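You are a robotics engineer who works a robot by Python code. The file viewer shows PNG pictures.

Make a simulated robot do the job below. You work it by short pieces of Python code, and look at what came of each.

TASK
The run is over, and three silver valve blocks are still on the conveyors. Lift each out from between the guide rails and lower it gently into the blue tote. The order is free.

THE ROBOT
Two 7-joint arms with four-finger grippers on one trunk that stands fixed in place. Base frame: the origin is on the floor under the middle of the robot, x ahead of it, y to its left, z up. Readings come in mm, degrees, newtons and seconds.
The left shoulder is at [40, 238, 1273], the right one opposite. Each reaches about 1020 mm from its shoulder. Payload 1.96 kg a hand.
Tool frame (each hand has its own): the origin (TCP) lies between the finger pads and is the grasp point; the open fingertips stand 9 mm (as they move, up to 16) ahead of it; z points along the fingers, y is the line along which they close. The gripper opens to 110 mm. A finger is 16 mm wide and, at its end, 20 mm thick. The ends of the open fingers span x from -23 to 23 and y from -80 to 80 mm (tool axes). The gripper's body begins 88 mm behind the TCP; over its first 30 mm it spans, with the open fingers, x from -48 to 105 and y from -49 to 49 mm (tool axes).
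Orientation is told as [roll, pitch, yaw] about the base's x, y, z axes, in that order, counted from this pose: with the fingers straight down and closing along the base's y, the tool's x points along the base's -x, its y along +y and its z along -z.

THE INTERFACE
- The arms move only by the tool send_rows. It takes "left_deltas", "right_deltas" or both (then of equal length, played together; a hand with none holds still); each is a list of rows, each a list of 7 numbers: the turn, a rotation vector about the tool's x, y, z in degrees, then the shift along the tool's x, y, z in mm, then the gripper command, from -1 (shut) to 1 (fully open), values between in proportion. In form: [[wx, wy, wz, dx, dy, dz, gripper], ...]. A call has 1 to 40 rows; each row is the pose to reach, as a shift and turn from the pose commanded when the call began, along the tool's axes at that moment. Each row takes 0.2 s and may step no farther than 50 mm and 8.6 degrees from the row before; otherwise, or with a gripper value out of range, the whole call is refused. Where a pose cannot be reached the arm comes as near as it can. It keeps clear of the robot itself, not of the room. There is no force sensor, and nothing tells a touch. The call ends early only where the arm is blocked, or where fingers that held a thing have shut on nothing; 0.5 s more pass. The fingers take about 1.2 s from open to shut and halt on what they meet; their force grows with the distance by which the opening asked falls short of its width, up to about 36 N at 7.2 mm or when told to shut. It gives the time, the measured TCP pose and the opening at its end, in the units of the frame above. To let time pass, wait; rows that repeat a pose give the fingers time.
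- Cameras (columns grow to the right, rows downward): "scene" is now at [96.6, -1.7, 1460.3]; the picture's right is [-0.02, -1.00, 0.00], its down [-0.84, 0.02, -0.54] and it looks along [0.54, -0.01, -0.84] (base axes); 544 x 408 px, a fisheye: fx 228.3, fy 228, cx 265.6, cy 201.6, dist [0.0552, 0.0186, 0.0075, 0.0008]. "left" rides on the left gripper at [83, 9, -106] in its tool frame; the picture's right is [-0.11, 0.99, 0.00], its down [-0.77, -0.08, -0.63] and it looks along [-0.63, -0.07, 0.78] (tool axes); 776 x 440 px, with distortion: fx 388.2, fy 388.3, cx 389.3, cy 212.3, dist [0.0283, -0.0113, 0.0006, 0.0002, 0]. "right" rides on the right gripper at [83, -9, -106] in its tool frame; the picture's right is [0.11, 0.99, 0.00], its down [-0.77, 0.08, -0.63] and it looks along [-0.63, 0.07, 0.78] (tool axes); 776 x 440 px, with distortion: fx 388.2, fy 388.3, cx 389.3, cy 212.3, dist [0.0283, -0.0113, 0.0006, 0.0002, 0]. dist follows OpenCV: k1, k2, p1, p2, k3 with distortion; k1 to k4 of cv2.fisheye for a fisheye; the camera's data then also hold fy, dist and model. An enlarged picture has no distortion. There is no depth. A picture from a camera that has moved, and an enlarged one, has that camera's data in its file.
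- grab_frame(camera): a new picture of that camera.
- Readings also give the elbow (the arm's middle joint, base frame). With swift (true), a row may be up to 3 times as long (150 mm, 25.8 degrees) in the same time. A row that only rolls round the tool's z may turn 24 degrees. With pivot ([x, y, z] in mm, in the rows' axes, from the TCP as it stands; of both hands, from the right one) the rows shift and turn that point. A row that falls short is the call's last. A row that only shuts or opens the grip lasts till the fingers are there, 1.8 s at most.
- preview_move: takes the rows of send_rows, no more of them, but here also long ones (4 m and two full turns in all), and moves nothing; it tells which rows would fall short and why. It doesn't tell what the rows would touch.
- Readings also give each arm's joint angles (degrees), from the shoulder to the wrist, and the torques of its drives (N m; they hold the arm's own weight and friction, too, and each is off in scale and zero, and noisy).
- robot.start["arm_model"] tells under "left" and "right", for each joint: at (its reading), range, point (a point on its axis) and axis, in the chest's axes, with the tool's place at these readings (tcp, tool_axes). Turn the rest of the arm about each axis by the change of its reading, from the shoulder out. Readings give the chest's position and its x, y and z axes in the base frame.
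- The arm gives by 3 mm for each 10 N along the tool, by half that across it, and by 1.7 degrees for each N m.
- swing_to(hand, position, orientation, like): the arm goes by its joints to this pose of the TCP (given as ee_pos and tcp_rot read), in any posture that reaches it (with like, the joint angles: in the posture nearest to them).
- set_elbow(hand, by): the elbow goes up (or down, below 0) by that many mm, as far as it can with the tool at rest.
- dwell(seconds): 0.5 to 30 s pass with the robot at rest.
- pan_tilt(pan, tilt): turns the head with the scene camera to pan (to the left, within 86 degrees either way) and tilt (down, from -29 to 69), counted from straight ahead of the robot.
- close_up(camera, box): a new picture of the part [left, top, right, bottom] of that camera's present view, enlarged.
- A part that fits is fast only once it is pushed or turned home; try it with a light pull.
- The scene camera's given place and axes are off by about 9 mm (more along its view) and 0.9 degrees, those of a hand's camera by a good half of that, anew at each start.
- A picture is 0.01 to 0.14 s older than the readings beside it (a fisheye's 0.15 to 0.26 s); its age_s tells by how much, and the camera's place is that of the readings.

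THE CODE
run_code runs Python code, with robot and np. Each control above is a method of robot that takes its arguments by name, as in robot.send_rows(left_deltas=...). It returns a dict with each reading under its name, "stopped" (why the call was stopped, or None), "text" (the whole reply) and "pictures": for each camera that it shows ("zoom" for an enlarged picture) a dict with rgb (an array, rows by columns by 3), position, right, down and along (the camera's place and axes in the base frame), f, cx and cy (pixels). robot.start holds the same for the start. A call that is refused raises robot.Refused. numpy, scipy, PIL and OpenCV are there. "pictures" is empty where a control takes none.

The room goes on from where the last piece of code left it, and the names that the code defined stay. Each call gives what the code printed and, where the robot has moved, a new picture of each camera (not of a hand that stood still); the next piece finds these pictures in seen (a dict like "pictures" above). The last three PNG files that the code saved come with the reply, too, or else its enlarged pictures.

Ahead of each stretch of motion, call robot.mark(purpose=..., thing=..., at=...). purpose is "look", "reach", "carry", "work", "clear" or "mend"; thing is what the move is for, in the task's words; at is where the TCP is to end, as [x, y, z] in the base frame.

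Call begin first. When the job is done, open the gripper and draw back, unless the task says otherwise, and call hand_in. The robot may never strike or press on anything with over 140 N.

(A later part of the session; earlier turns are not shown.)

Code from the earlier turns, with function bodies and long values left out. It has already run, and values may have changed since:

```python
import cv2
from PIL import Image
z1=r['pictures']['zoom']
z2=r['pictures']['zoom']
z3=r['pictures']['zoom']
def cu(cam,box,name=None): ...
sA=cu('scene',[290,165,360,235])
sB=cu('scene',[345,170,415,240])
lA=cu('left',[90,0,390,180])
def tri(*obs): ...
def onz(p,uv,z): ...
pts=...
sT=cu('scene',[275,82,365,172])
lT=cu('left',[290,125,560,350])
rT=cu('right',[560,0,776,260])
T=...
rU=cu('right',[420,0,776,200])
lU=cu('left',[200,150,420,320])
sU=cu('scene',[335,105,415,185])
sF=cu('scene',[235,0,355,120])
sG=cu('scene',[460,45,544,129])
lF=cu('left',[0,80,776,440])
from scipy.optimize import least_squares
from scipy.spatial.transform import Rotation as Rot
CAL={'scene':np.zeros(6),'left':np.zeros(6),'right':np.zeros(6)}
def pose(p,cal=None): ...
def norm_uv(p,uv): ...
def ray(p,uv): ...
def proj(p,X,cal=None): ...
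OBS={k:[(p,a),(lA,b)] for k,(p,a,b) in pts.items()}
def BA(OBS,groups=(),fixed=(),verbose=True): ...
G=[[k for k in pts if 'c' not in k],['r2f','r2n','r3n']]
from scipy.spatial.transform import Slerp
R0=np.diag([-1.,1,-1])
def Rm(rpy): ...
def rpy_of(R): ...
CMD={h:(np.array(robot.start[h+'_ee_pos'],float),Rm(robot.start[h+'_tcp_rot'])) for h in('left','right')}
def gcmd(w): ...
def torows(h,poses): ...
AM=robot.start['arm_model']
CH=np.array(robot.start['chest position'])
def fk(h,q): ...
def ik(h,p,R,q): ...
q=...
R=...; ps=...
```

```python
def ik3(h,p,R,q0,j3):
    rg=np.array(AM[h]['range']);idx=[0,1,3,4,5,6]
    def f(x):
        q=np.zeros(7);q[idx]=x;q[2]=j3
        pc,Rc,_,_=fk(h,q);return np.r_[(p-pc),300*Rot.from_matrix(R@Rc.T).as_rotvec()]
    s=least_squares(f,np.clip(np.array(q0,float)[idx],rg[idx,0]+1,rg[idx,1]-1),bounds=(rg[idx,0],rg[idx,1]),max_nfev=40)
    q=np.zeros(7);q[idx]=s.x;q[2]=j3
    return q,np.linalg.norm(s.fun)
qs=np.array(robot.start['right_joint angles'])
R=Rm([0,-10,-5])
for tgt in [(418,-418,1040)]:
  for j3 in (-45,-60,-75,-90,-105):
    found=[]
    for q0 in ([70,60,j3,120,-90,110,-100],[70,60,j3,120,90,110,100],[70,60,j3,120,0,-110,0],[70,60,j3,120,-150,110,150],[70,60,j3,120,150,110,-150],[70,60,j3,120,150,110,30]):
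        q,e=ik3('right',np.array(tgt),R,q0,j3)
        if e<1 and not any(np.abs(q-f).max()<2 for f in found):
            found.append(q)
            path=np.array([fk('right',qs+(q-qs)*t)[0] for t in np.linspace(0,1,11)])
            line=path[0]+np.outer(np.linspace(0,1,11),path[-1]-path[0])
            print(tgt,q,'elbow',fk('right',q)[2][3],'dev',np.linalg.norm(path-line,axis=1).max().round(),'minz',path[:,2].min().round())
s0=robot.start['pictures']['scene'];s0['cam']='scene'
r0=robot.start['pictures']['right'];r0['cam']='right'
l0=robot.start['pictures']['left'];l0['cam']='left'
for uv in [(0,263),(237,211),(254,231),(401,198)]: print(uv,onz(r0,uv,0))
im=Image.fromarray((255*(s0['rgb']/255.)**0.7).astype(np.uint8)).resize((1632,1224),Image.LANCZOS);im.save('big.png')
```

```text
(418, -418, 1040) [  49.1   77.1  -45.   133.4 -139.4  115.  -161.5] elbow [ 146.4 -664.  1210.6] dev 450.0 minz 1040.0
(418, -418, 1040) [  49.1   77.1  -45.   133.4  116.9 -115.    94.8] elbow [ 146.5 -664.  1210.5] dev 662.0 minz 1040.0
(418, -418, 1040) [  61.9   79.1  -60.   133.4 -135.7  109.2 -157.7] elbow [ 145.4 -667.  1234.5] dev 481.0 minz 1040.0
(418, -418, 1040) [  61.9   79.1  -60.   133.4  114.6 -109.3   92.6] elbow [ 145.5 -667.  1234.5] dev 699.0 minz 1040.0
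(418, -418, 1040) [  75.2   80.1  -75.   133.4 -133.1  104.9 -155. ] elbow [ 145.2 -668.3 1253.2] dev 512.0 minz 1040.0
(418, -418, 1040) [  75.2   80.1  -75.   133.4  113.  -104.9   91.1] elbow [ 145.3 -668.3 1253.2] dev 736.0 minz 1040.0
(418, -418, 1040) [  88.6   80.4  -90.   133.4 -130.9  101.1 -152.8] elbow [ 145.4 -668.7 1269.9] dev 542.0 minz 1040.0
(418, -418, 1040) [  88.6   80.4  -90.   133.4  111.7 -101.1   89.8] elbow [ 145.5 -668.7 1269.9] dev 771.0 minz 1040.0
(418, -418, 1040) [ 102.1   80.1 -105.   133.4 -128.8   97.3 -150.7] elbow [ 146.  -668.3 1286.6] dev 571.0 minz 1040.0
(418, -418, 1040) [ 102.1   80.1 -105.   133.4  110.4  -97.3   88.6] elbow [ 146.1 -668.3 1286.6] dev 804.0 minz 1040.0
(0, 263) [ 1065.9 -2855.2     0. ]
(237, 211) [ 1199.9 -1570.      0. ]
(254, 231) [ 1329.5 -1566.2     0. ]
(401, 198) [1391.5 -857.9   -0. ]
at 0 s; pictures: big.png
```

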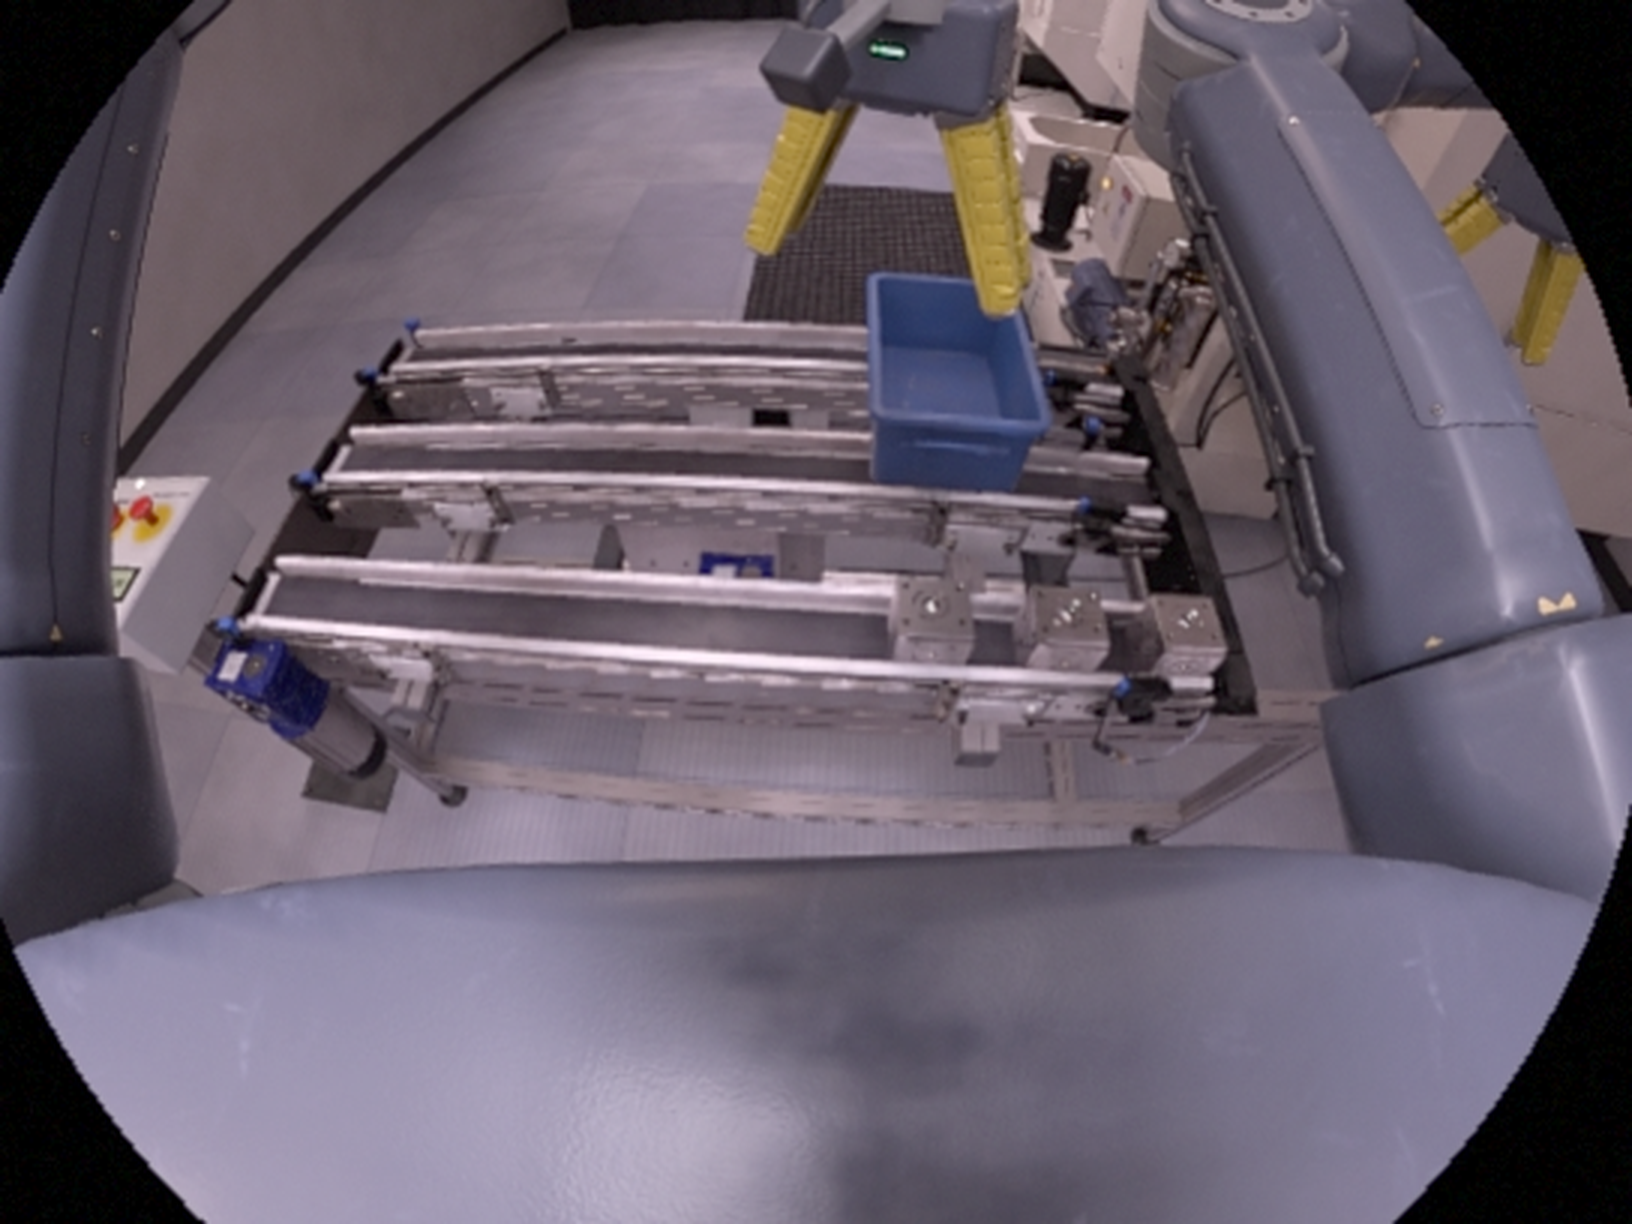

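```python
def segdev(path):
    a,b=path[0],path[-1];d=b-a;t=np.clip((path-a)@d/(d@d),0,1)
    return np.linalg.norm(path-(a+np.outer(t,d)),axis=1).max()
import time;t0=time.time()
for tgt,pitch in [((418,-418,1040),-10),((418,-418,1000),-10),((450,-430,1060),-25),((500,-450,1100),-40),((600,-480,1050),-10)]:
  R=Rm([0,pitch,-5]);q=np.array([49,77,-45,133,-139,115,-161.])
  for j3 in (-45,-30,-20,-10,-5,0,10):
        q1,e=ik3('right',np.array(tgt),R,q,j3)
        if e<1:
            q=q1
            path=np.array([fk('right',qs+(q-qs)*t)[0] for t in np.linspace(0,1,11)])
            print(tgt,pitch,q,'elbow',fk('right',q)[2][3],'dev',segdev(path).round(),'minz',path[:,2].min().round())
print(time.time()-t0)
```

```text
(418, -418, 1040) -10 [  49.1   77.1  -45.   133.4 -139.4  115.  -161.5] elbow [ 146.4 -664.  1210.6] dev 437.0 minz 1040.0
(418, -418, 1040) -10 [  37.5   73.2  -30.   133.4 -145.7  124.1 -167.9] elbow [ 149.4 -656.7 1175.7] dev 405.0 minz 1040.0
(418, -418, 1000) -10 [  42.6   76.7  -45.   132.9 -141.9  109.4 -158.9] elbow [ 140.9 -663.  1196.4] dev 430.0 minz 1000.0
(418, -418, 1000) -10 [  31.    72.6  -30.   132.9 -147.6  118.1 -165.3] elbow [ 139.9 -655.3 1160.6] dev 399.0 minz 1000.0
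(450, -430, 1060) -25 [  47.7   81.6  -45.   136.5 -143.3   99.3 -152.8] elbow [ 119.7 -672.2 1230.7] dev 455.0 minz 1060.0
(450, -430, 1060) -25 [  35.1   78.8  -30.   136.5 -146.1  104.7 -157. ] elbow [ 121.3 -668.8 1205.4] dev 426.0 minz 1060.0
(450, -430, 1060) -25 [  27.8   75.3  -20.   136.5 -149.7  110.8 -161.9] elbow [ 124.1 -663.  1177.8] dev 406.0 minz 1060.0
(450, -430, 1060) -25 [  22.3   69.   -10.   136.5 -156.9  121.6 -171.1] elbow [ 131.4 -649.  1133.3] dev 383.0 minz 1060.0
(500, -450, 1100) -40 [  48.2   84.   -45.   135.1 -148.7   86.  -146.8] elbow [ 106.6 -675.5 1243.6] dev 469.0 minz 1100.0
(500, -450, 1100) -40 [  35.1   81.9  -30.   135.1 -150.    89.4 -150. ] elbow [ 107.9 -673.6 1224.5] dev 440.0 minz 1100.0
(500, -450, 1100) -40 [  27.2   79.1  -20.   135.1 -151.7   93.5 -153.8] elbow [ 110.1 -670.3 1202.5] dev 421.0 minz 1100.0
(500, -450, 1100) -40 [  21.2   73.8  -10.   135.1 -155.3  101.  -160.9] elbow [ 116.1 -661.2 1164. ] dev 400.0 minz 1100.0
(500, -450, 1100) -40 [  19.4   69.4   -5.   135.1 -158.8  107.1 -166.8] elbow [ 122.7 -651.2 1134.3] dev 387.0 minz 1100.0
(600, -480, 1050) -10 [ -44.3  138.2   10.    97.3  -70.3   45.3 -165.8] elbow [ 295.3 -528.7 1488.6] dev 489.0 minz 1050.0
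0.9822518825531006
at 0 s; pictures: none, as the robot has not moved
```

```python
def pv(h,pts_,left=None):
    ps=[(p[:3],Rm([0,p[3] if len(p)>3 else -10,p[4] if len(p)>4 else -5]),100) for p in pts_]
    kw={h+'_deltas':torows(h,ps)}
    if left is not None: kw['left_deltas']=torows('left',[(left,Rm([0,0,-26.8]),110)]*len(ps))
    r=robot.preview_move(**kw);print(pts_,'\n   ->',r['text']);return r
r=pv('right',[(380,-200,950)]);print({k:v for k,v in r.items() if k!='pictures'})
pv('right',[(430,-280,1020)])
pv('right',[(418,-418,1040)])
pv('right',[(443,-142,900)])
L=(420,220,1269)
for via in [(800,-480,1000,-10),(700,-450,1100,-30),(800,-208,1000,-10),(650,-400,1150,-50)]:
    pv('right',[(502,-571,1253,0,-27),via,via,via,(430,-280,1020),(430,-280,885),(443,-142,1020)],L)
```

```text
[(380, -200, 950)] 
   -> right hand would fall short: row 1 (row 1: the arm would meet the robot's body; short by 180.0 mm and 9.0 degrees; no clear posture reaches the last pose from here; it does with the tool turned by [-15.0, 1.0, -3.0] degrees about the base axes)
{'stopped': None, 'text': "right hand would fall short: row 1 (row 1: the arm would meet the robot's body; short by 180.0 mm and 9.0 degrees; no clear posture reaches the last pose from here; it does with the tool turned by [-15.0, 1.0, -3.0] degrees about the base axes)", 'right hand would fall short': "row 1 (row 1: the arm would meet the robot's body; short by 180.0 mm and 9.0 degrees; no clear posture reaches the last pose from here; it does with the tool turned by [-15.0, 1.0, -3.0] degrees about the base axes)"}
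[(430, -280, 1020)] 
   -> right hand would fall short: row 1 (row 1: the arm would meet the robot's body; short by 74.0 mm and 5.0 degrees; another posture of the arm reaches the last pose)
[(418, -418, 1040)] 
   -> every row is in reach
[(443, -142, 900)] 
   -> right hand would fall short: row 1 (row 1: the arm would meet the robot's body; short by 256.0 mm and 11.0 degrees; another posture of the arm reaches the last pose)
[(502, -571, 1253, 0, -27), (800, -480, 1000, -10), (800, -480, 1000, -10), (800, -480, 1000, -10), (430, -280, 1020), (430, -280, 885), (443, -142, 1020)] 
   -> right hand would fall short: row 5, 6, 7 (row 5: the arm would meet the robot's body; short by 94.0 mm and 0.0 degrees; no clear posture reaches the last pose from here; it does with the tool turned by [11.0, 10.0, 2.0] degrees about the base axes)
[(502, -571, 1253, 0, -27), (700, -450, 1100, -30), (700, -450, 1100, -30), (700, -450, 1100, -30), (430, -280, 1020), (430, -280, 885), (443, -142, 1020)] 
   -> right hand would fall short: row 5, 6, 7 (row 5: the arm would meet the robot's body; short by 100.0 mm and 6.0 degrees; no clear posture reaches the last pose from here; it does with the tool turned by [11.0, 10.0, 2.0] degrees about the base axes)
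[(502, -571, 1253, 0, -27), (800, -208, 1000, -10), (800, -208, 1000, -10), (800, -208, 1000, -10), (430, -280, 1020), (430, -280, 885), (443, -142, 1020)] 
   -> right hand would fall short: row 5, 6, 7 (row 5: the arm would meet the robot's body; short by 280.0 mm and 0.0 degrees; no clear posture reaches the last pose from here; it does with the tool turned by [11.0, 10.0, 2.0] degrees about the base axes)
[(502, -571, 1253, 0, -27), (650, -400, 1150, -50), (650, -400, 1150, -50), (650, -400, 1150, -50), (430, -280, 1020), (430, -280, 885), (443, -142, 1020)] 
   -> right hand would fall short: row 5, 6, 7 (row 5: the arm would meet the robot's body; short by 144.0 mm and 20.0 degrees; no clear posture reaches the last pose from here; it does with the tool turned by [11.0, 10.0, 2.0] degrees about the base axes)
at 0 s; pictures: scene
```

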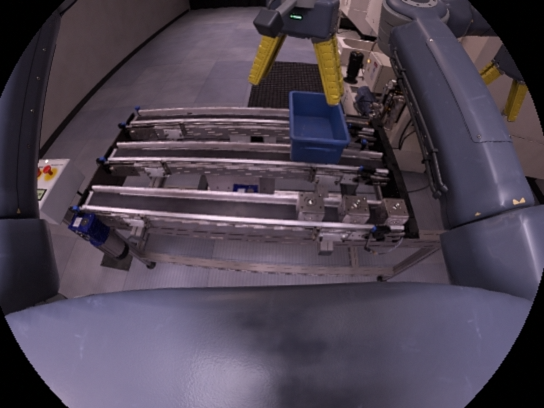

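```python
for pitch in (-10,):
 R=Rm([0,pitch,-5])
 for j3 in (-60,-85):
  for q in ([62,79,-60,133,-135,109,-157],[62,79,-60,133,114,-109,92]):
    print()
    for p in [(430,-280,1020),(430,-280,885),(430,-280,1060),(600,-250,1060),(800,-208,1070),(848,-208,922),(768,-200,922),(418,-418,885),(443,-142,885),(443,-142,1050),(688,-194,922)]:
        q,e=ik3('right',np.array(p),R,q,j3);print(p,q,round(e,1),fk('right',q)[2][3])
```

```text
(430, -280, 1020) [  61.4   56.8  -60.   138.1 -153.2  129.6 -147.8] 0.0 [ 280.8 -592.5 1159.6]
(430, -280, 885) [  41.8   55.5  -60.   131.9 -164.   115.3 -146.8] 5.0 [ 234.4 -586.3 1079.2]
(430, -280, 1060) [  67.9   56.9  -60.   138.3 -148.6  132.6 -148.1] 0.0 [ 291.8 -592.7 1187.8]
(600, -250, 1060) [  70.5   42.1  -60.   108.  -158.1  133.7 -166.9] 0.0 [ 372.4 -513.1 1172.2]
(800, -208, 1070) [  76.5   23.6  -60.    68.9 -158.7  116.4 -172. ] 43.2 [ 448.4 -388.8 1191. ]
(848, -208, 922) [  69.2   15.4  -60.    48.8 -158.1   96.5 -172. ] 42.7 [ 450.8 -327.7 1133.5]
(768, -200, 922) [  65.2   22.2  -60.    67.3 -161.1  108.5 -172. ] 11.8 [ 427.9 -378.3 1111.2]
(418, -418, 885) [  38.7   74.9  -60.   127.6 -147.3   90.9 -149.4] 0.0 [ 141.6 -657.6 1171.1]
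(443, -142, 885) [  45.5   39.6  -60.   126.2 -164.   122.7 -145.6] 52.1 [ 307.  -497.7 1032.4]
(443, -142, 1050) [  66.8   34.9  -60.   134.  -164.   149.2 -146.9] 15.1 [ 394.3 -467.4 1138.1]
(688, -194, 922) [  60.9   28.5  -60.    85.8 -164.   117.3 -167.9] 2.2 [ 399.  -423.6 1091.1]

(430, -280, 1020) [  61.4   56.8  -60.   138.2  120.3 -129.7  125.8] 0.0 [ 280.9 -592.4 1159.6]
(430, -280, 885) [  41.6   54.8  -60.   132.2   92.5 -117.1  111.3] 0.0 [ 236.1 -583.1 1075.2]
(430, -280, 1060) [  67.9   56.8  -60.   138.3  128.8 -132.6  129.3] 0.0 [ 291.9 -592.6 1187.8]
(600, -250, 1060) [  70.5   42.1  -60.   108.   120.9 -133.7  112.2] 0.0 [ 372.5 -513.  1172.2]
(800, -208, 1070) [  79.5   19.2  -60.    57.4  102.3 -121.5   77.7] 0.0 [ 462.3 -356.5 1211.3]
(848, -208, 922) [ 74.9   7.6 -60.   26.4  83.5 -94.5  49.1] 0.0 [ 470.6 -267.7 1173.5]
(768, -200, 922) [  66.1   21.2  -60.    64.4   89.7 -109.6   75.2] 0.0 [ 432.5 -370.8 1116.1]
(418, -418, 885) [ 38.7  74.9 -60.  127.6  86.6 -90.9  84.5] 0.0 [ 141.7 -657.5 1171.1]
(443, -142, 885) [  42.    32.4  -60.   128.4  104.  -144.2  136.8] 0.0 [ 311.9 -450.7  994.7]
(443, -142, 1050) [  65.8   32.4  -60.   134.2  145.4 -159.9  166.1] 0.0 [ 400.6 -451.  1128.2]
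(688, -194, 922) [  60.9   28.3  -60.    85.8   94.6 -117.8   91.3] 0.0 [ 399.4 -422.4 1090.6]

(430, -280, 1020) [  81.3   60.1  -85.   138.1 -140.1  109.9 -132.8] 0.0 [ 285.7 -605.2 1237.9]
(430, -280, 885) [  61.1   58.3  -85.   132.2 -155.5  101.  -131.1] 0.0 [ 268.8 -596.9 1149. ]
(430, -280, 1060) [  87.9   60.2  -85.   138.3 -134.8  111.9 -133.7] 0.0 [ 287.8 -605.4 1266.1]
(600, -250, 1060) [  87.8   46.   -85.   108.  -134.7  109.1 -148.5] 0.0 [ 370.  -533.3 1262.4]
(800, -208, 1070) [  89.6   22.5  -85.    58.1 -132.2  104.1 -172. ] 1.7 [ 460.7 -376.4 1272.2]
(848, -208, 922) [  78.8   14.6  -85.    40.  -130.4   86.4 -172. ] 17.5 [ 467.9 -317.8 1190.8]
(768, -200, 922) [  77.3   24.4  -85.    64.4 -135.3   92.9 -161.7] 0.0 [ 446.  -390.9 1183.6]
(418, -418, 885) [  60.    76.5  -85.   127.6 -143.7   83.3 -142.9] 0.0 [ 157.5 -660.6 1207.5]
(443, -142, 885) [  61.8   37.6  -85.   128.4 -163.8  116.  -125.5] 0.0 [ 367.4 -481.5 1100. ]
(443, -142, 1050) [  86.1   37.7  -85.   134.2 -140.   118.1 -119.4] 0.0 [ 408.5 -482.7 1250.5]
(688, -194, 922) [  75.3   32.3  -85.    85.8 -140.4   97.3 -150.2] 0.0 [ 418.8 -446.2 1175.9]

(430, -280, 1020) [  81.4   60.1  -85.   138.2  110.8 -109.9  118.1] 0.0 [ 285.8 -605.1 1237.9]
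(430, -280, 885) [  61.1   58.3  -85.   132.2   87.  -101.   111.4] 0.0 [ 268.9 -596.8 1149. ]
(430, -280, 1060) [  87.9   60.2  -85.   138.3  118.2 -111.9  119.2] 0.0 [ 287.8 -605.3 1266.1]
(600, -250, 1060) [  87.8   46.   -85.   108.   115.5 -109.1  101.8] 0.0 [ 370.1 -533.3 1262.4]
(800, -208, 1070) [  89.6   22.2  -85.    57.4  113.4 -104.3   72.9] 0.0 [ 461.3 -374.5 1272.6]
(848, -208, 922) [ 79.7   9.1 -85.   26.4 103.9 -87.   48.7] 0.0 [ 474.6 -274.9 1196.2]
(768, -200, 922) [ 77.3  24.4 -85.   64.4 100.2 -92.9  73.8] 0.0 [ 446.1 -390.8 1183.7]
(418, -418, 885) [ 60.   76.5 -85.  127.6  84.3 -83.4  85.1] 0.0 [ 157.6 -660.5 1207.4]
(443, -142, 885) [  61.8   37.6  -85.   128.4   93.6 -116.   131.9] 0.0 [ 367.5 -481.5 1100. ]
(443, -142, 1050) [  86.1   37.7  -85.   134.2  119.7 -118.1  140.3] 0.0 [ 408.6 -482.6 1250.5]
(688, -194, 922) [ 75.3  32.2 -85.   85.8  98.8 -97.3  89. ] 0.0 [ 418.9 -446.1 1175.9]
at 0 s; pictures: none, as the robot has not moved
```

```python
robot.mark(purpose='reach',thing='middle silver valve block',at=[430,-282,885])
try:
    r=robot.swing_to(hand='right',position=[428,-283,1070],orientation=[0,-10,-5],like=[89,60,-85,138,119,-112,119])
    print(r['text'])
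except robot.Refused as e: print('REFUSED',e)
```

```text
REFUSED it found no way there; nothing moved
at 0 s; pictures: scene
```

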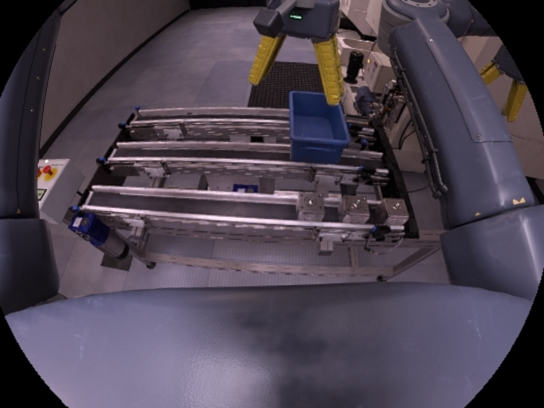

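```python
for pitch in (-10,-14):
 R=Rm([0,pitch,-5])
 for j3 in (-85,-100,-115):
    q=[62,79,-60,133,-135,109,-157]
    print(pitch)
    for p in [(430,-280,1020),(430,-280,885),(600,-250,1060),(800,-208,1050),(848,-208,1000),(848,-208,922)]:
        q,e=ik3('right',np.array(p),R,q,j3);print(p,q,round(e,1),fk('right',q)[2][3])
```

```text
-10
(430, -280, 1020) [  81.3   60.1  -85.   138.1 -140.1  109.9 -132.8] 0.0 [ 285.7 -605.2 1237.9]
(430, -280, 885) [  61.1   58.3  -85.   132.2 -155.5  101.  -131.1] 0.0 [ 268.8 -596.9 1149. ]
(600, -250, 1060) [  87.8   46.   -85.   108.  -134.7  109.1 -148.5] 0.0 [ 370.  -533.3 1262.4]
(800, -208, 1050) [  88.    22.3  -85.    57.5 -132.2  102.5 -171.7] 0.0 [ 461.  -375.  1260.9]
(848, -208, 1000) [  84.4   17.   -85.    45.7 -131.2   93.4 -172. ] 19.8 [ 470.  -335.9 1232.8]
(848, -208, 922) [  78.8   14.6  -85.    40.  -130.4   86.4 -172. ] 17.5 [ 467.9 -317.8 1190.8]
-10
(430, -280, 1020) [  93.5   59.9 -100.   138.1 -134.7   99.8 -126.3] 0.0 [ 289.4 -604.2 1282.2]
(430, -280, 885) [  73.1   58.  -100.   132.2 -151.1   92.4 -123. ] 0.0 [ 288.3 -595.8 1190.6]
(600, -250, 1060) [  98.4   45.7 -100.   108.  -124.3   96.6 -141.5] 0.0 [ 368.9 -531.7 1315.2]
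(800, -208, 1050) [  94.4   22.  -100.    57.5 -116.3   92.6 -166.8] 0.0 [ 460.8 -373.5 1298.8]
(848, -208, 1000) [  89.3   15.3 -100.    41.8 -114.4   86.7 -172. ] 11.9 [ 474.4 -323.2 1261.7]
(848, -208, 922) [  83.2   13.  -100.    36.4 -113.5   80.3 -172. ] 11.3 [ 473.8 -305.9 1214.9]
-10
(430, -280, 1020) [ 105.5   57.9 -115.   138.1 -130.    89.6 -120. ] 0.0 [ 293.9 -596.8 1328.7]
(430, -280, 885) [  84.8   56.  -115.   132.2 -147.4   83.5 -114.8] 0.0 [ 309.3 -587.8 1234. ]
(600, -250, 1060) [ 108.7   43.3 -115.   108.  -114.3   84.  -136. ] 0.0 [ 367.8 -519.8 1369.2]
(800, -208, 1050) [ 100.4   20.2 -115.    57.5 -100.3   83.  -164. ] 0.0 [ 460.2 -362.7 1335.8]
(848, -208, 1000) [  93.6   13.2 -115.    39.9  -97.6   80.3 -172. ] 8.6 [ 476.8 -309.9 1285.7]
(848, -208, 922) [  86.9   11.2 -115.    34.8  -96.7   74.6 -172. ] 8.9 [ 477.6 -294.4 1234.6]
-14
(430, -280, 1020) [  80.6   60.6  -85.   140.7 -144.8  109.8 -130.8] 0.0 [ 282.  -607.3 1235. ]
(430, -280, 885) [  59.6   58.8  -85.   134.4 -161.1  101.  -129.2] 0.0 [ 262.9 -599.1 1144.7]
(600, -250, 1060) [  87.4   47.   -85.   111.  -137.8  107.3 -145.5] 0.0 [ 365.  -538.7 1260.3]
(800, -208, 1050) [  87.6   24.4  -85.    62.9 -133.8   99.  -166.6] 0.0 [ 455.6 -390.3 1257.8]
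(848, -208, 1000) [  84.3   17.1  -85.    45.7 -131.5   91.1 -172. ] 5.5 [ 469.8 -336.7 1232.2]
(848, -208, 922) [  78.7   14.6  -85.    39.7 -130.4   83.7 -172. ] 3.2 [ 467.7 -317.4 1189.7]
-14
(430, -280, 1020) [  92.8   60.4 -100.   140.7 -139.9  100.2 -123.8] 0.0 [ 286.2 -606.4 1278.9]
(430, -280, 885) [  71.7   58.5 -100.   134.4 -157.3   93.1 -120.7] 0.0 [ 283.2 -598.1 1185.6]
(600, -250, 1060) [  98.2   46.6 -100.   111.  -128.1   95.  -138. ] 0.0 [ 364.2 -537.2 1313.3]
(800, -208, 1050) [  94.4   24.1 -100.    62.9 -118.6   88.7 -161.1] 0.0 [ 455.6 -388.7 1299.1]
(848, -208, 1000) [  89.3   15.8 -100.    42.9 -114.9   83.9 -170.7] 0.0 [ 473.6 -327.  1261.3]
(848, -208, 922) [  83.1   13.6 -100.    37.7 -114.1   77.3 -170.3] 0.0 [ 472.9 -310.4 1214. ]
-14
(430, -280, 1020) [ 104.9   58.4 -115.   140.7 -135.7   90.3 -117.1] 0.0 [ 291.3 -599.2 1325. ]
(430, -280, 885) [  83.5   56.5 -115.   134.4 -154.2   84.9 -112.1] 0.0 [ 305.2 -590.2 1228.2]
(600, -250, 1060) [ 108.7   44.3 -115.   111.  -118.9   82.6 -131.8] 0.0 [ 363.4 -525.4 1367.7]
(800, -208, 1050) [ 101.    22.2 -115.    62.9 -103.2   78.5 -157.8] 0.0 [ 455.1 -377.1 1339.5]
(848, -208, 1000) [  93.9   14.4 -115.    42.9  -98.7   76.5 -168.7] 0.0 [ 475.1 -318.9 1288.1]
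(848, -208, 922) [  87.1   12.4 -115.    37.7  -98.    70.8 -168.6] 0.0 [ 476.5 -303.4 1236.6]
at 0 s; pictures: none, as the robot has not moved
```

```python
done=False
for name,at,tgt in [('right silver valve block',[418,-418,885],[415,-418,1060]),('right silver valve block',[418,-418,885],[412,-418,1020]),('middle silver valve block',[430,-282,885],[428,-283,1020])]:
    R=Rm([0,-10,-5])
    q,e=ik3('right',np.array(tgt),R,[85,70,-85,135,112,-105,100],-75)
    robot.mark(purpose='reach',thing=name,at=at)
    try:
        r=robot.swing_to(hand='right',position=tgt,orientation=[0,-10,-5],like=[float(a) for a in q])
        print(tgt,q,r['text']);done=True;CMD['right']=(np.array(tgt,float),R);break
    except robot.Refused as e: print(tgt,q,'REFUSED',e)
```

```text
[415, -418, 1060] [  78.5   80.4  -75.   133.8  117.1 -107.6   92.4] time: 10.0
left_ee_pos: [444.2, -56.9, 1268.8]
left_tcp_rot: [-0.1, 0.0, -26.8]
left_width: 110.0
left_joint angles: [120.1, 10.8, -91.5, 103.0, -93.8, 106.1, -149.4]
left_joint torques: [26.45, 3.22, 9.44, -4.57, -0.03, 0.02, 0.06]
left_elbow: [421.3, 289.5, 1492.7]
right_ee_pos: [414.6, -418.4, 1061.3]
right_tcp_rot: [-0.1, -10.2, -4.9]
right_width: 109.9
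right_joint angles: [75.8, 80.4, -72.0, 134.1, 117.0, -108.3, 92.6]
right_joint torques: [12.64, 5.03, 9.97, 2.11, -0.08, -0.17, 0.1]
right_elbow: [142.6, -669.0, 1254.8]
chest position: [-0.8, 0.4, 1272.5]
chest axes: [[1.0, 0.0, -0.0001], [0.0, 1.0, 0.0], [0.0001, 0.0, 1.0]]
head pan, tilt: [-1.3, 57.3]
at 10 s; pictures: scene, right
```

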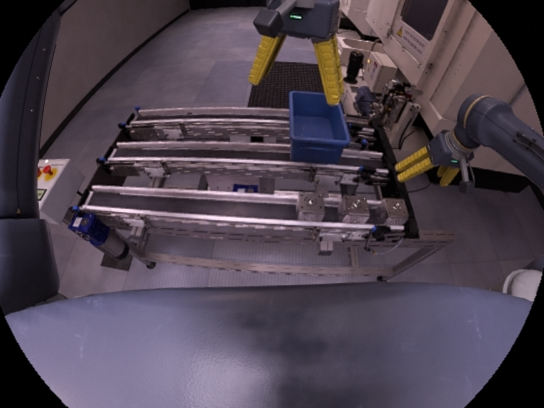

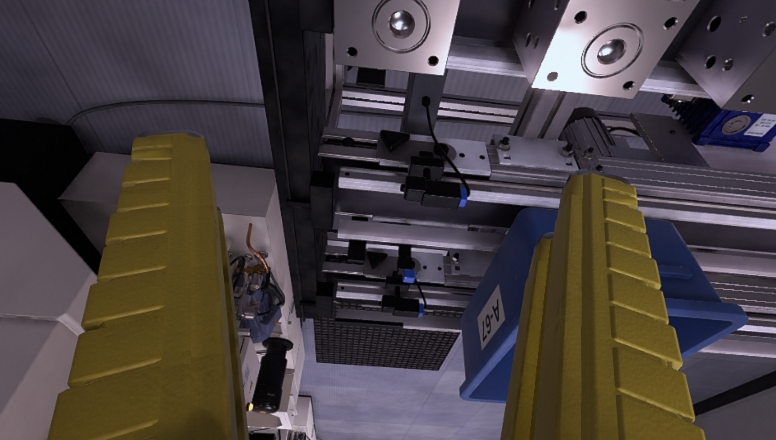

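```python
def cu(cam,box):
    z=robot.close_up(camera=cam,box=box)['pictures']['zoom'];z['cam']=cam;return z
r1=seen['right'];r1['cam']='right'
r1A=cu('right',[310,0,490,102])
r1B=cu('right',[500,0,776,156])
r1C=cu('right',[300,120,660,324])
```

```text
at 10 s; pictures: 044_zoom.png, 045_zoom.png, 046_zoom.png
```

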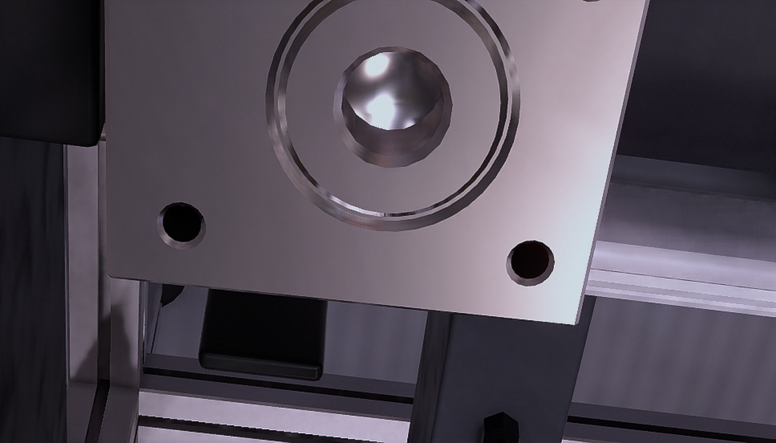

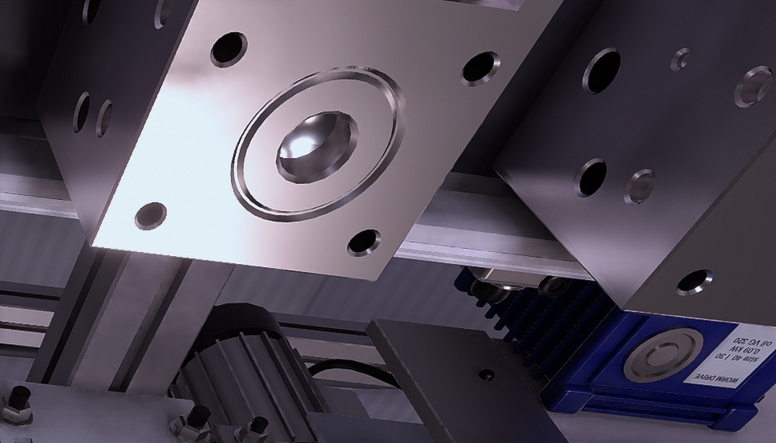

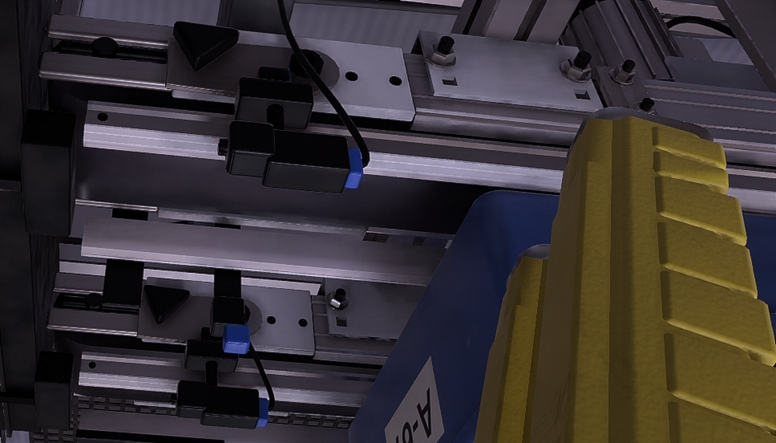

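```python
def add(k,*o): OBS.setdefault(k,[]).extend(o)
add('3FL',(r1A,(531,263)));add('3FR',(r1A,(181,225)),(sB,(422,249)));add('3cFL',(r1A,(578,324)))
add('3cFR',(r1A,(106,277)),(sB,(441,234)))
add('2NR',(r1B,(229,50)));add('2NL',(r1B,(481,68)));add('2FR',(r1B,(151,216)));add('2FL',(r1B,(364,243)))
add('2cFR',(r1B,(91,246)));add('2cFL',(r1B,(376,281)));add('1FR',(r1B,(695,282)));add('1cFR',(r1B,(622,310)))
add('hole2',(r1C,(103,117)));add('hole3',(r1C,(92,365)));add('ph1',(r1C,(395,81)));add('ph2',(r1C,(351,76)))
add('r2n',(r1C,(84,146)));add('r2f',(r1C,(82,256)));add('r3n',(r1C,(79,386)));add('blue',(r1C,(236,348)))
add('ph3',(r1C,(303,323)),(rU,(400,336)));add('ph4',(r1C,(271,320)),(rU,(366,344)))
add('lab',(r1C,(431,357)),(rU,(566,208)));add('lab2',(r1C,(387,424)),(rU,(541,347)))
G=[[k for k in OBS if k[0] in '123'],['r2f','r2n','r3n'],['hole2','hole3'],['ph1','ph2','ph3','ph4']]
BA(OBS,G)
print()
for k,o in T.items(): print(k,*tri(*o))
```

```text
{'scene': array([-3.6,  5.4, -5.6, -0. ,  0.2, -0.1]), 'left': array([ 0.2,  2.1,  8.2, -0.1,  0.1,  0. ]), 'right': array([ 0.6,  0.2, -4.6,  0.4,  0.1, -0.2])}
1FL [ 465.4 -116.9  906.4] [0.0, 0.0] [2.1 2.6 2.8]
1FR [ 461.  -170.4  905.6] [0.4, 0.4, 0.3] [2.  2.4 2.7]
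1NL [ 423.6 -112.5  905.4] [0.1, 0.1] [2.1 2.5 2.8]
1NR [ 422.2 -167.1  905.1] [0.2, 0.2] [2.  2.4 2.8]
2FL [ 453.7 -256.3  905.3] [0.1, 0.1, 0.1] [1.8 2.2 2.8]
2FR [ 448.9 -309.9  904.9] [0.2, 0.2, 0.1] [1.8 2.1 2.8]
2NL [ 412.1 -251.1  905.1] [0.2, 0.1, 0.1] [1.8 2.2 2.8]
2NR [ 410.  -306.3  905.3] [0.2, 0.2, 0.0] [1.7 2.1 2.8]
3FL [ 440.2 -391.9  905.1] [0.1, 0.2, 0.1] [1.7 2.  2.8]
3NL [ 398.5 -387.9  904.9] [0.0, 0.0] [1.7 2.1 2.8]
3NR [ 397.3 -443.1  904.3] [0.3, 0.3] [1.7 2.2 2.8]
1cFL [ 475.5 -108.6  906.1] [0.7, 0.7] [2.2 2.6 2.8]
1cFR [ 469.6 -182.9  905.6] [0.1, 0.2, 0.3] [2.  2.4 2.7]
2cFR [ 456.5 -321.9  905.9] [0.5, 0.6, 0.4] [1.8 2.1 2.8]
2cFL [ 464.  -248.4  905.3] [0.5, 0.5, 0.1] [1.9 2.2 2.8]
3cFL [ 450.1 -383.6  905.3] [0.7, 0.6, 0.3] [1.7 2.  2.8]
hole2 [ 594.4 -462.6  853.4] [0.1, 0.0, 0.1] [2.2 2.2 3.1]
hole3 [ 830.7 -483.6  853.2] [0.8, 0.6, 1.0, 0.2] [3.  2.9 3.1]
blue [ 710.3 -391.2  908.4] [0.8, 0.9, 0.4, 0.9] [2.5 2.5 3. ]
r2f [ 692.  -479.3  864.9] [0.4, 1.5, 0.9, 0.9] [2.4 2.5 3. ]
r2n [ 603.8 -471.7  864.4] [0.3, 0.4, 0.1, 0.5] [2.1 2.2 3. ]
r3n [ 839.5 -492.9  864.1] [0.7, 0.8, 0.6, 0.9] [3.  2.9 3.1]
circ2 [ 641.6 -478.4  851.9] [0.1, 0.1] [3.5 4.1 4.9]
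circ3 [ 876.2 -499.2  852.5] [0.2, 0.2] [7.3 6.2 6.7]
ph1 [ 606.9 -311.5  804.9] [0.6, 0.6, 0.3] [2.2 2.5 3. ]
ph2 [ 604.9 -335.4  804.5] [0.6, 0.4, 0.3] [2.2 2.5 3. ]
st0 [ 749.6 -162.8  861.4] [1.6, 1.6] [3.  3.2 3.1]
st1 [ 776.8 -160.8  871.1] [0.2, 0.3, 0.3] [3.  3.2 2.9]
st2 [ 817.7 -172.4  869.9] [0.8, 0.8, 0.1] [3.2 3.3 3. ]
st3 [ 840.5 -178.3  866.4] [1.8, 1.2, 0.7] [3.3 3.3 3. ]
3FR [ 436.  -445.6  905.2] [0.1, 0.1] [1.6 2.  2.8]
3cFR [ 444.4 -457.8  905.4] [0.2, 0.2] [1.7 2.  2.8]
ph3 [ 842.3 -332.7  805.6] [0.2, 0.2] [3.4 3.2 3. ]
ph4 [ 841.2 -356.4  804.7] [0.0, 0.0] [3.3 3.1 3. ]
lab [ 711.5 -285.2  910.4] [0.1, 0.1] [2.9 2.9 3.2]
lab2 [ 806.9 -289.2  902.9] [0.4, 0.4] [3.4 3.2 3.4]

rim in NL [ 639.6 -100.5  980.7] [0.7, 0.7]
rim in NR [ 621.7 -275.1  984.4] [0.6, 0.2, 0.5]
rim in FL [ 903.3 -123.8  989.2] [0.1, 0.1]
rim in FR [ 894.6 -299.4  985.1] [1.1, 1.1]
floor FR [ 821.7 -261.6  933.2] [11.2, 3.5, 8.5]
spot1 [ 778.2 -161.2  869.5] [0.4, 0.8, 1.0]
spot2 [ 830.2 -176.1  873.8] [0.1, 0.1]
handleL [ 636.1 -130.6  930.2] [0.3, 0.3]
handleR [ 621.  -249.2  936. ] [0.6, 0.6]
rail2 near end [ 596.2 -469.6  864.2] [1.9, 2.9, 3.7]
rail2 far end [ 685.  -478.2  855.6] [1.3, 1.3]
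blue [ 709.6 -390.7  904.7] [0.8, 0.4, 0.5]
rail1 near end [ 363.2 -444.   870.2] [1.8, 1.8]
3 botFL [ 451.  -386.9  825.9] [1.6, 1.6]
2 botFL [ 463.8 -248.3  832. ] [0.4, 0.4]
1 botFL [ 477.1 -109.2  827.7] [0.4, 0.4]
at 10 s; pictures: none, as the robot has not moved
```

```python
def show(p,name,g=0.5,box=None,s=1):
    a=(255*(p['rgb']/255.)**g).astype(np.uint8)
    if box: a=a[box[1]:box[3],box[0]:box[2]]
    im=Image.fromarray(a)
    if s!=1: im=im.resize((im.width*s,im.height*s),Image.BICUBIC)
    im.save(name)
sE=cu('scene',[375,180,430,235])
r1E=cu('right',[240,0,440,113])
show(sE,'a.png',0.45);show(r1E,'b.png',0.45);show(sU,'c.png',0.45)
```

```text
at 10 s; pictures: a.png, b.png, c.png
```

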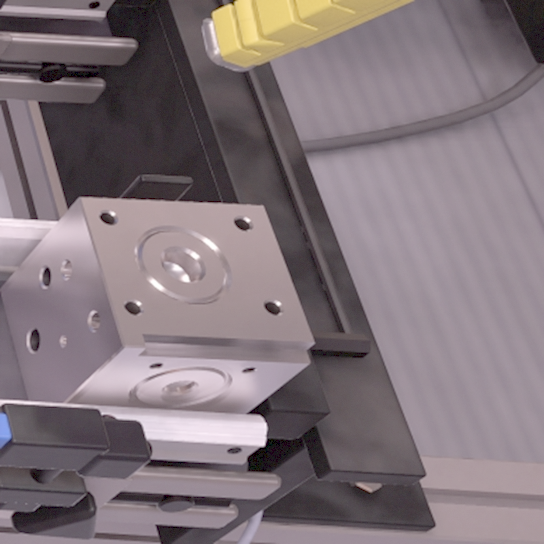

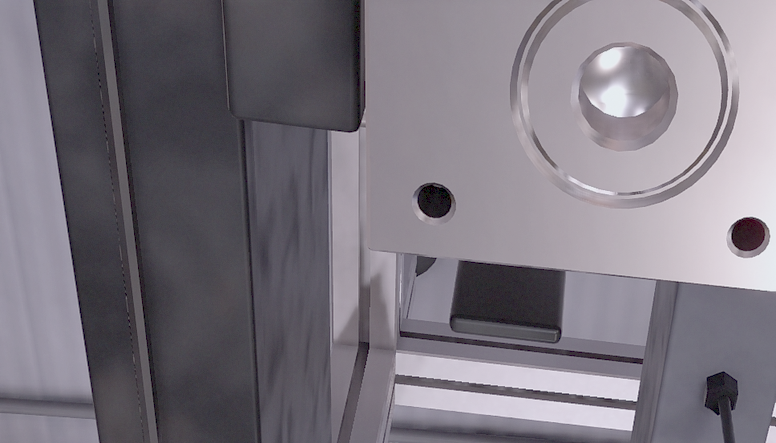

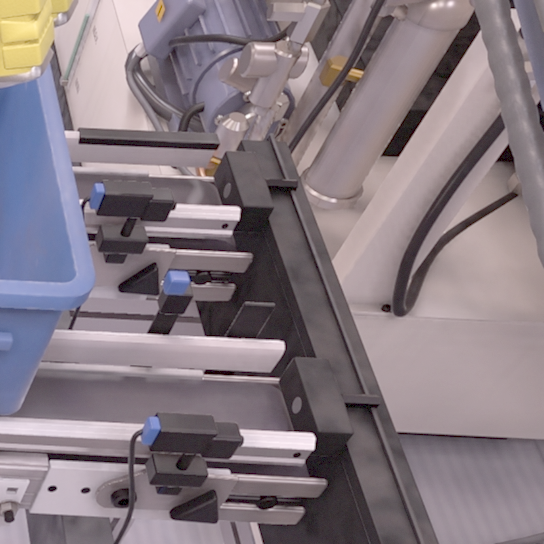

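```python
show(rU,'d.png',0.45);show(r1C,'e.png',0.45);show(lA,'f.png',0.5)
```

```text
at 10 s; pictures: d.png, e.png, f.png
```

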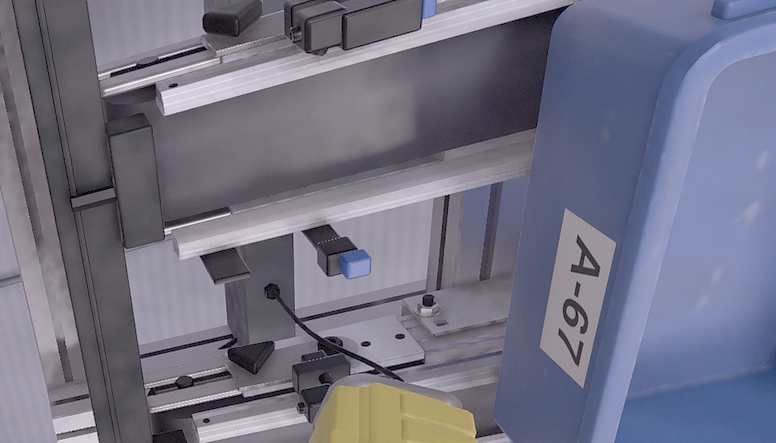

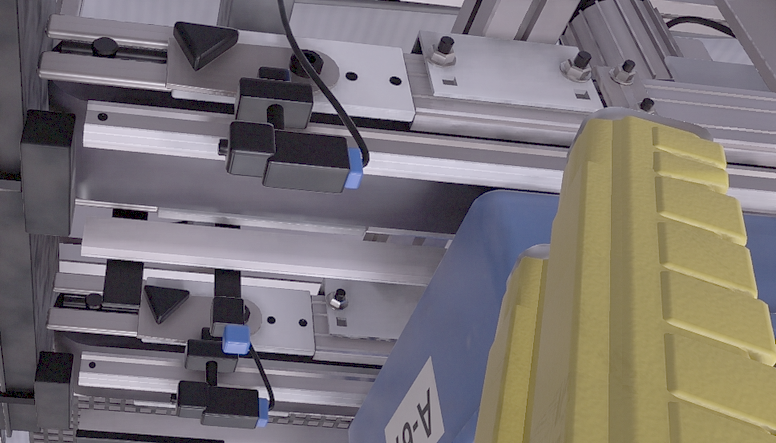

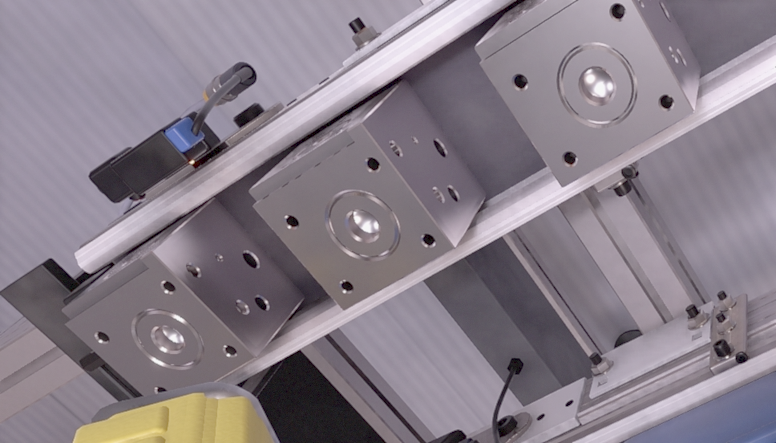

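```python
print('stop2 FL',*tri((sU,(295,357)),(rU,(165,240)),(r1C,(70,237))))
print('stop2 FR',*tri((sU,(328,359)),(rU,(125,250)),(r1C,(25,234))))
print('stop2 NR',*tri((sU,(353,433)),(rU,(108,137)),(r1C,(21,143))))
for z in (865,870): print('stop1',onz(r1E,(360,131),z),onz(r1E,(229,118),z),onz(sE,(330,413),z))
def vert(p,uv,xy):
    s=least_squares(lambda z:proj(p,[xy[0],xy[1],z[0]])-np.array(uv),[850.]);return s.x[0].round(1),s.fun
P={k:tri(*OBS[k])[0] for k in OBS}
print('bot 2FR',vert(r1B,(37,116),P['2cFR']),'1FR',vert(r1B,(494,168),P['1cFR']))
print('bot 3FL',vert(lA,(303,298),P['3cFL']),'2FL',vert(lA,(486,195),P['2cFL']),'1FL',vert(lA,(701,70),P['1cFL']))
print('bot s 3FL',vert(sB,(213,310),P['3cFL']),'2FL',vert(sA,(359,330),P['2cFL']),'1FL',vert(sA,(44,315),P['1cFL']))
print('near corners',onz(sE,(122,346),905),onz(sE,(314,344),905),onz(lA,(253,206),905),onz(lA,(362,121),905),onz(lA,(152,252),905),onz(sA,(69,364),905))
print('near bottom',onz(lA,(404,80),828),onz(lA,(215,198),828))
```

```text
stop2 FL [ 679.1 -485.5  860.9] [0.3, 0.3, 0.5]
stop2 FR [ 677.7 -509.9  860.2] [0.3, 0.5, 0.4]
stop2 NR [ 607.5 -503.3  859.4] [0.8, 1.1, 0.4]
stop1 [ 442.4 -463.3  865. ] [ 440.8 -487.9  865. ] [ 370.5 -478.4  865. ]
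stop1 [ 440.1 -462.6  870. ] [ 438.5 -486.7  870. ] [ 368.2 -474.3  870. ]
bot 2FR (np.float64(837.0), array([ 2.9, -1.2])) 1FR (np.float64(833.5), array([-0.7,  0.6]))
bot 3FL (np.float64(833.5), array([-0.5, -0.4])) 2FL (np.float64(831.7), array([-0.5, -0.3])) 1FL (np.float64(835.2), array([-0.9, -0.1]))
bot s 3FL (np.float64(827.5), array([-1.4, -1.2])) 2FL (np.float64(831.2), array([0.5, 0.3])) 1FL (np.float64(830.1), array([0.7, 0.1]))
near corners [ 381.7 -377.4  905. ] [ 381. -452.  905.] [ 394.3 -315.9  905. ] [ 395.4 -240.5  905. ] [ 382.1 -378.2  905. ] [ 407.2 -102.8  905. ]
near bottom [ 395.7 -243.8  828. ] [ 382.  -380.5  828. ]
at 10 s; pictures: none, as the robot has not moved
```

```python
WID={'left':110.,'right':110.}
LOG=[]
def ease(n): 
    t=np.arange(1,n+1)/n;return 0.5-0.5*np.cos(np.pi*t)
def line(h,p,rpy=None,w=None,n=6,start=None):
    p0,Ra,w0=start or (*CMD[h],WID[h])
    Rb=Ra if rpy is None else Rm(rpy);w=w0 if w is None else w
    sl=Slerp([0,1],Rot.from_matrix([Ra,Rb]))
    return [(p0+(np.array(p,float)-p0)*s,sl(min(s,1)).as_matrix(),w) for s in ease(n)]
def rep(r,h='right'):
    print('t',r['time'],'stopped',r['stopped'],r[h+'_ee_pos'],r[h+'_tcp_rot'],'w',r[h+'_width'],'\n q',r[h+'_joint angles'],'\n tau',r[h+'_joint torques'],'elbow',r[h+'_elbow'])
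def go(right=None,left=None):
    kw={}
    if right: kw['right_deltas']=torows('right',right)
    if left: kw['left_deltas']=torows('left',left)
    pr=robot.preview_move(**kw)['text']
    if 'every row' not in pr: raise RuntimeError(pr)
    r=robot.send_rows(**kw);LOG.append(r)
    for h,ps in (('right',right),('left',left)):
        if ps: CMD[h]=(ps[-1][0],ps[-1][1]);WID[h]=ps[-1][2];rep(r,h)
    if r['stopped']: print(r['text'])
    return r
robot.mark(purpose='reach',thing='right silver valve block',at=[415,-418,885])
r=go(line('right',[415,-417.8,885],[0,-10,-4.6],n=8))
```

```text
t 12.0 stopped None [414.5, -417.2, 883.8] [0.0, -9.8, -4.5] w 109.9 
 q [57.3, 76.7, -82.3, 128.1, 84.2, -84.1, 84.9] 
 tau [12.39, 11.43, 9.97, 5.28, -0.09, 0.02, 0.02] elbow [154.5, -663.2, 1204.0]
at 12 s; pictures: scene, right
```

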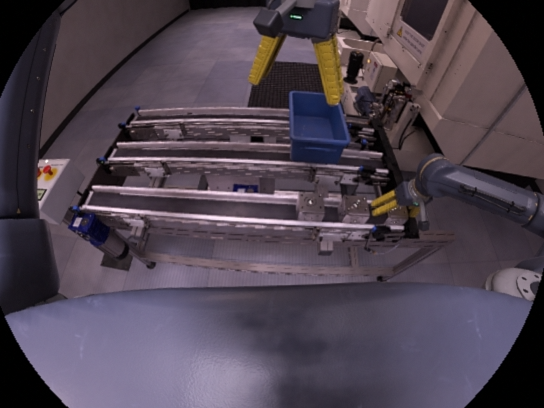

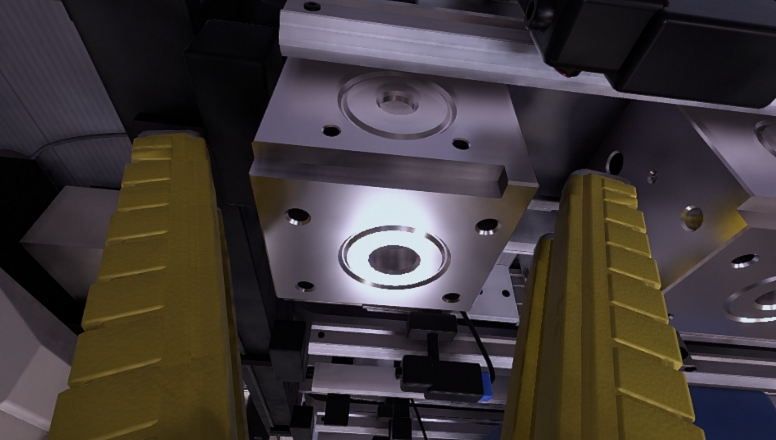

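```python
r2=seen['right'];r2['cam']='right'
for k,uv in {'3NR':(297,216),'3NL':(487,226.5),'3FR':(305,286.5),'3FL':(451,297.5),'3cFR':(277,297),'3cFL':(467,312),'hole2':(322,334),'ph1':(506,293.5),'2NR':(745,261)}.items():
    print(k,proj(r2,P[k]),uv);add(k,(r2,uv))
BA(OBS,G,verbose=False)
P={k:tri(*OBS[k])[0] for k in OBS}
for k in P:
    if k[0] in '3rs' or 'c' in k[:2]: print(k,*tri(*OBS[k]))
print(onz(r2,(538,186),P['3NL'][2]),onz(r2,(250,175),P['3NL'][2]))
sH=cu('scene',[360,175,430,245])
```

```text
3NR [292.3 215.2] (297, 216)
3NL [485.  226.6] (487, 226.5)
3FR [301.5 288. ] (305, 286.5)
3FL [450.  298.9] (451, 297.5)
3cFR [271.8 299.2] (277, 297)
3cFL [467.7 312.7] (467, 312)
hole2 [319.9 335.7] (322, 334)
ph1 [505.4 293.7] (506, 293.5)
2NR [744.8 261.6] (745, 261)
{'scene': array([-5. ,  5.4, -7.9,  0. ,  0.1, -0.1]), 'left': array([ 2.1,  2.7,  6.5, -0.1,  0.2,  0.1]), 'right': array([ 0.2,  0.2, -4.1,  0.3,  0.3, -0.2])}
3FL [ 441.7 -391.3  904. ] [0.1, 0.2, 0.1, 0.0]
3NL [ 399.7 -387.1  904.1] [0.1, 0.0, 0.1]
3NR [ 398.4 -442.   903.8] [0.3, 0.3, 0.1]
1cFL [ 477.  -106.5  905.4] [0.7, 0.7]
1cFR [ 471.  -181.1  905. ] [0.1, 0.2, 0.3]
2cFR [ 458.  -320.9  905. ] [0.5, 0.7, 0.4]
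2cFL [ 465.5 -247.   904.5] [0.5, 0.5, 0.2]
3cFL [ 451.7 -383.1  904.2] [0.6, 0.6, 0.5, 0.5]
r2f [ 694.4 -478.5  864.2] [0.4, 1.5, 0.8, 0.9]
r2n [ 605.9 -471.   863.5] [0.3, 0.3, 0.1, 0.4]
r3n [ 842.5 -491.9  863.6] [0.7, 0.7, 0.7, 0.9]
circ2 [ 644.  -477.8  850.9] [0.1, 0.1]
circ3 [ 879.3 -498.2  852.1] [0.2, 0.2]
st0 [ 752.2 -160.7  861. ] [1.6, 1.6]
st1 [ 779.6 -158.6  870.8] [0.2, 0.3, 0.3]
st2 [ 820.6 -170.2  869.7] [0.8, 0.8, 0.2]
st3 [ 843.5 -176.2  866.2] [1.8, 1.2, 0.7]
3FR [ 437.5 -445.1  904. ] [0.2, 0.2, 0.3]
3cFR [ 446.  -457.1  904. ] [0.4, 0.4, 0.8]
[ 382.9 -377.8  904.1] [ 382.7 -451.5  904.1]
at 12 s; pictures: 052_zoom.png
```

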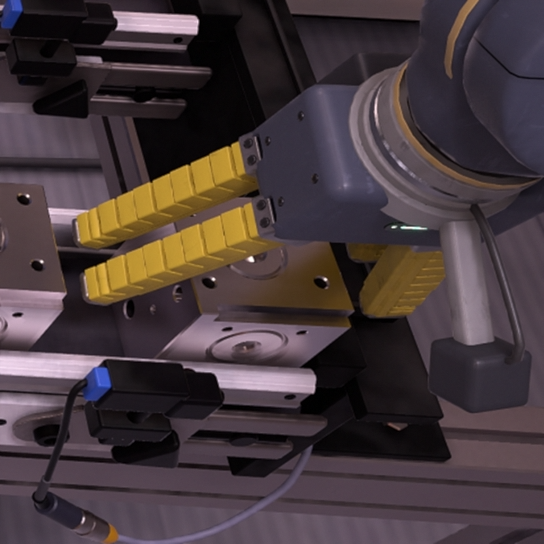

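```python
r=go([(*CMD['right'],0)])
sH2=cu('scene',[360,175,430,245])
```

```text
t 13.8 stopped None [414.2, -417.7, 884.0] [0.0, -9.8, -4.4] w 75.2 
 q [57.3, 76.7, -82.3, 128.1, 84.3, -84.1, 84.8] 
 tau [14.53, 12.24, 11.24, 5.33, 0.02, 0.04, 0.08] elbow [153.2, -661.5, 1202.9]
at 14 s; pictures: scene, right, 055_zoom.png
```

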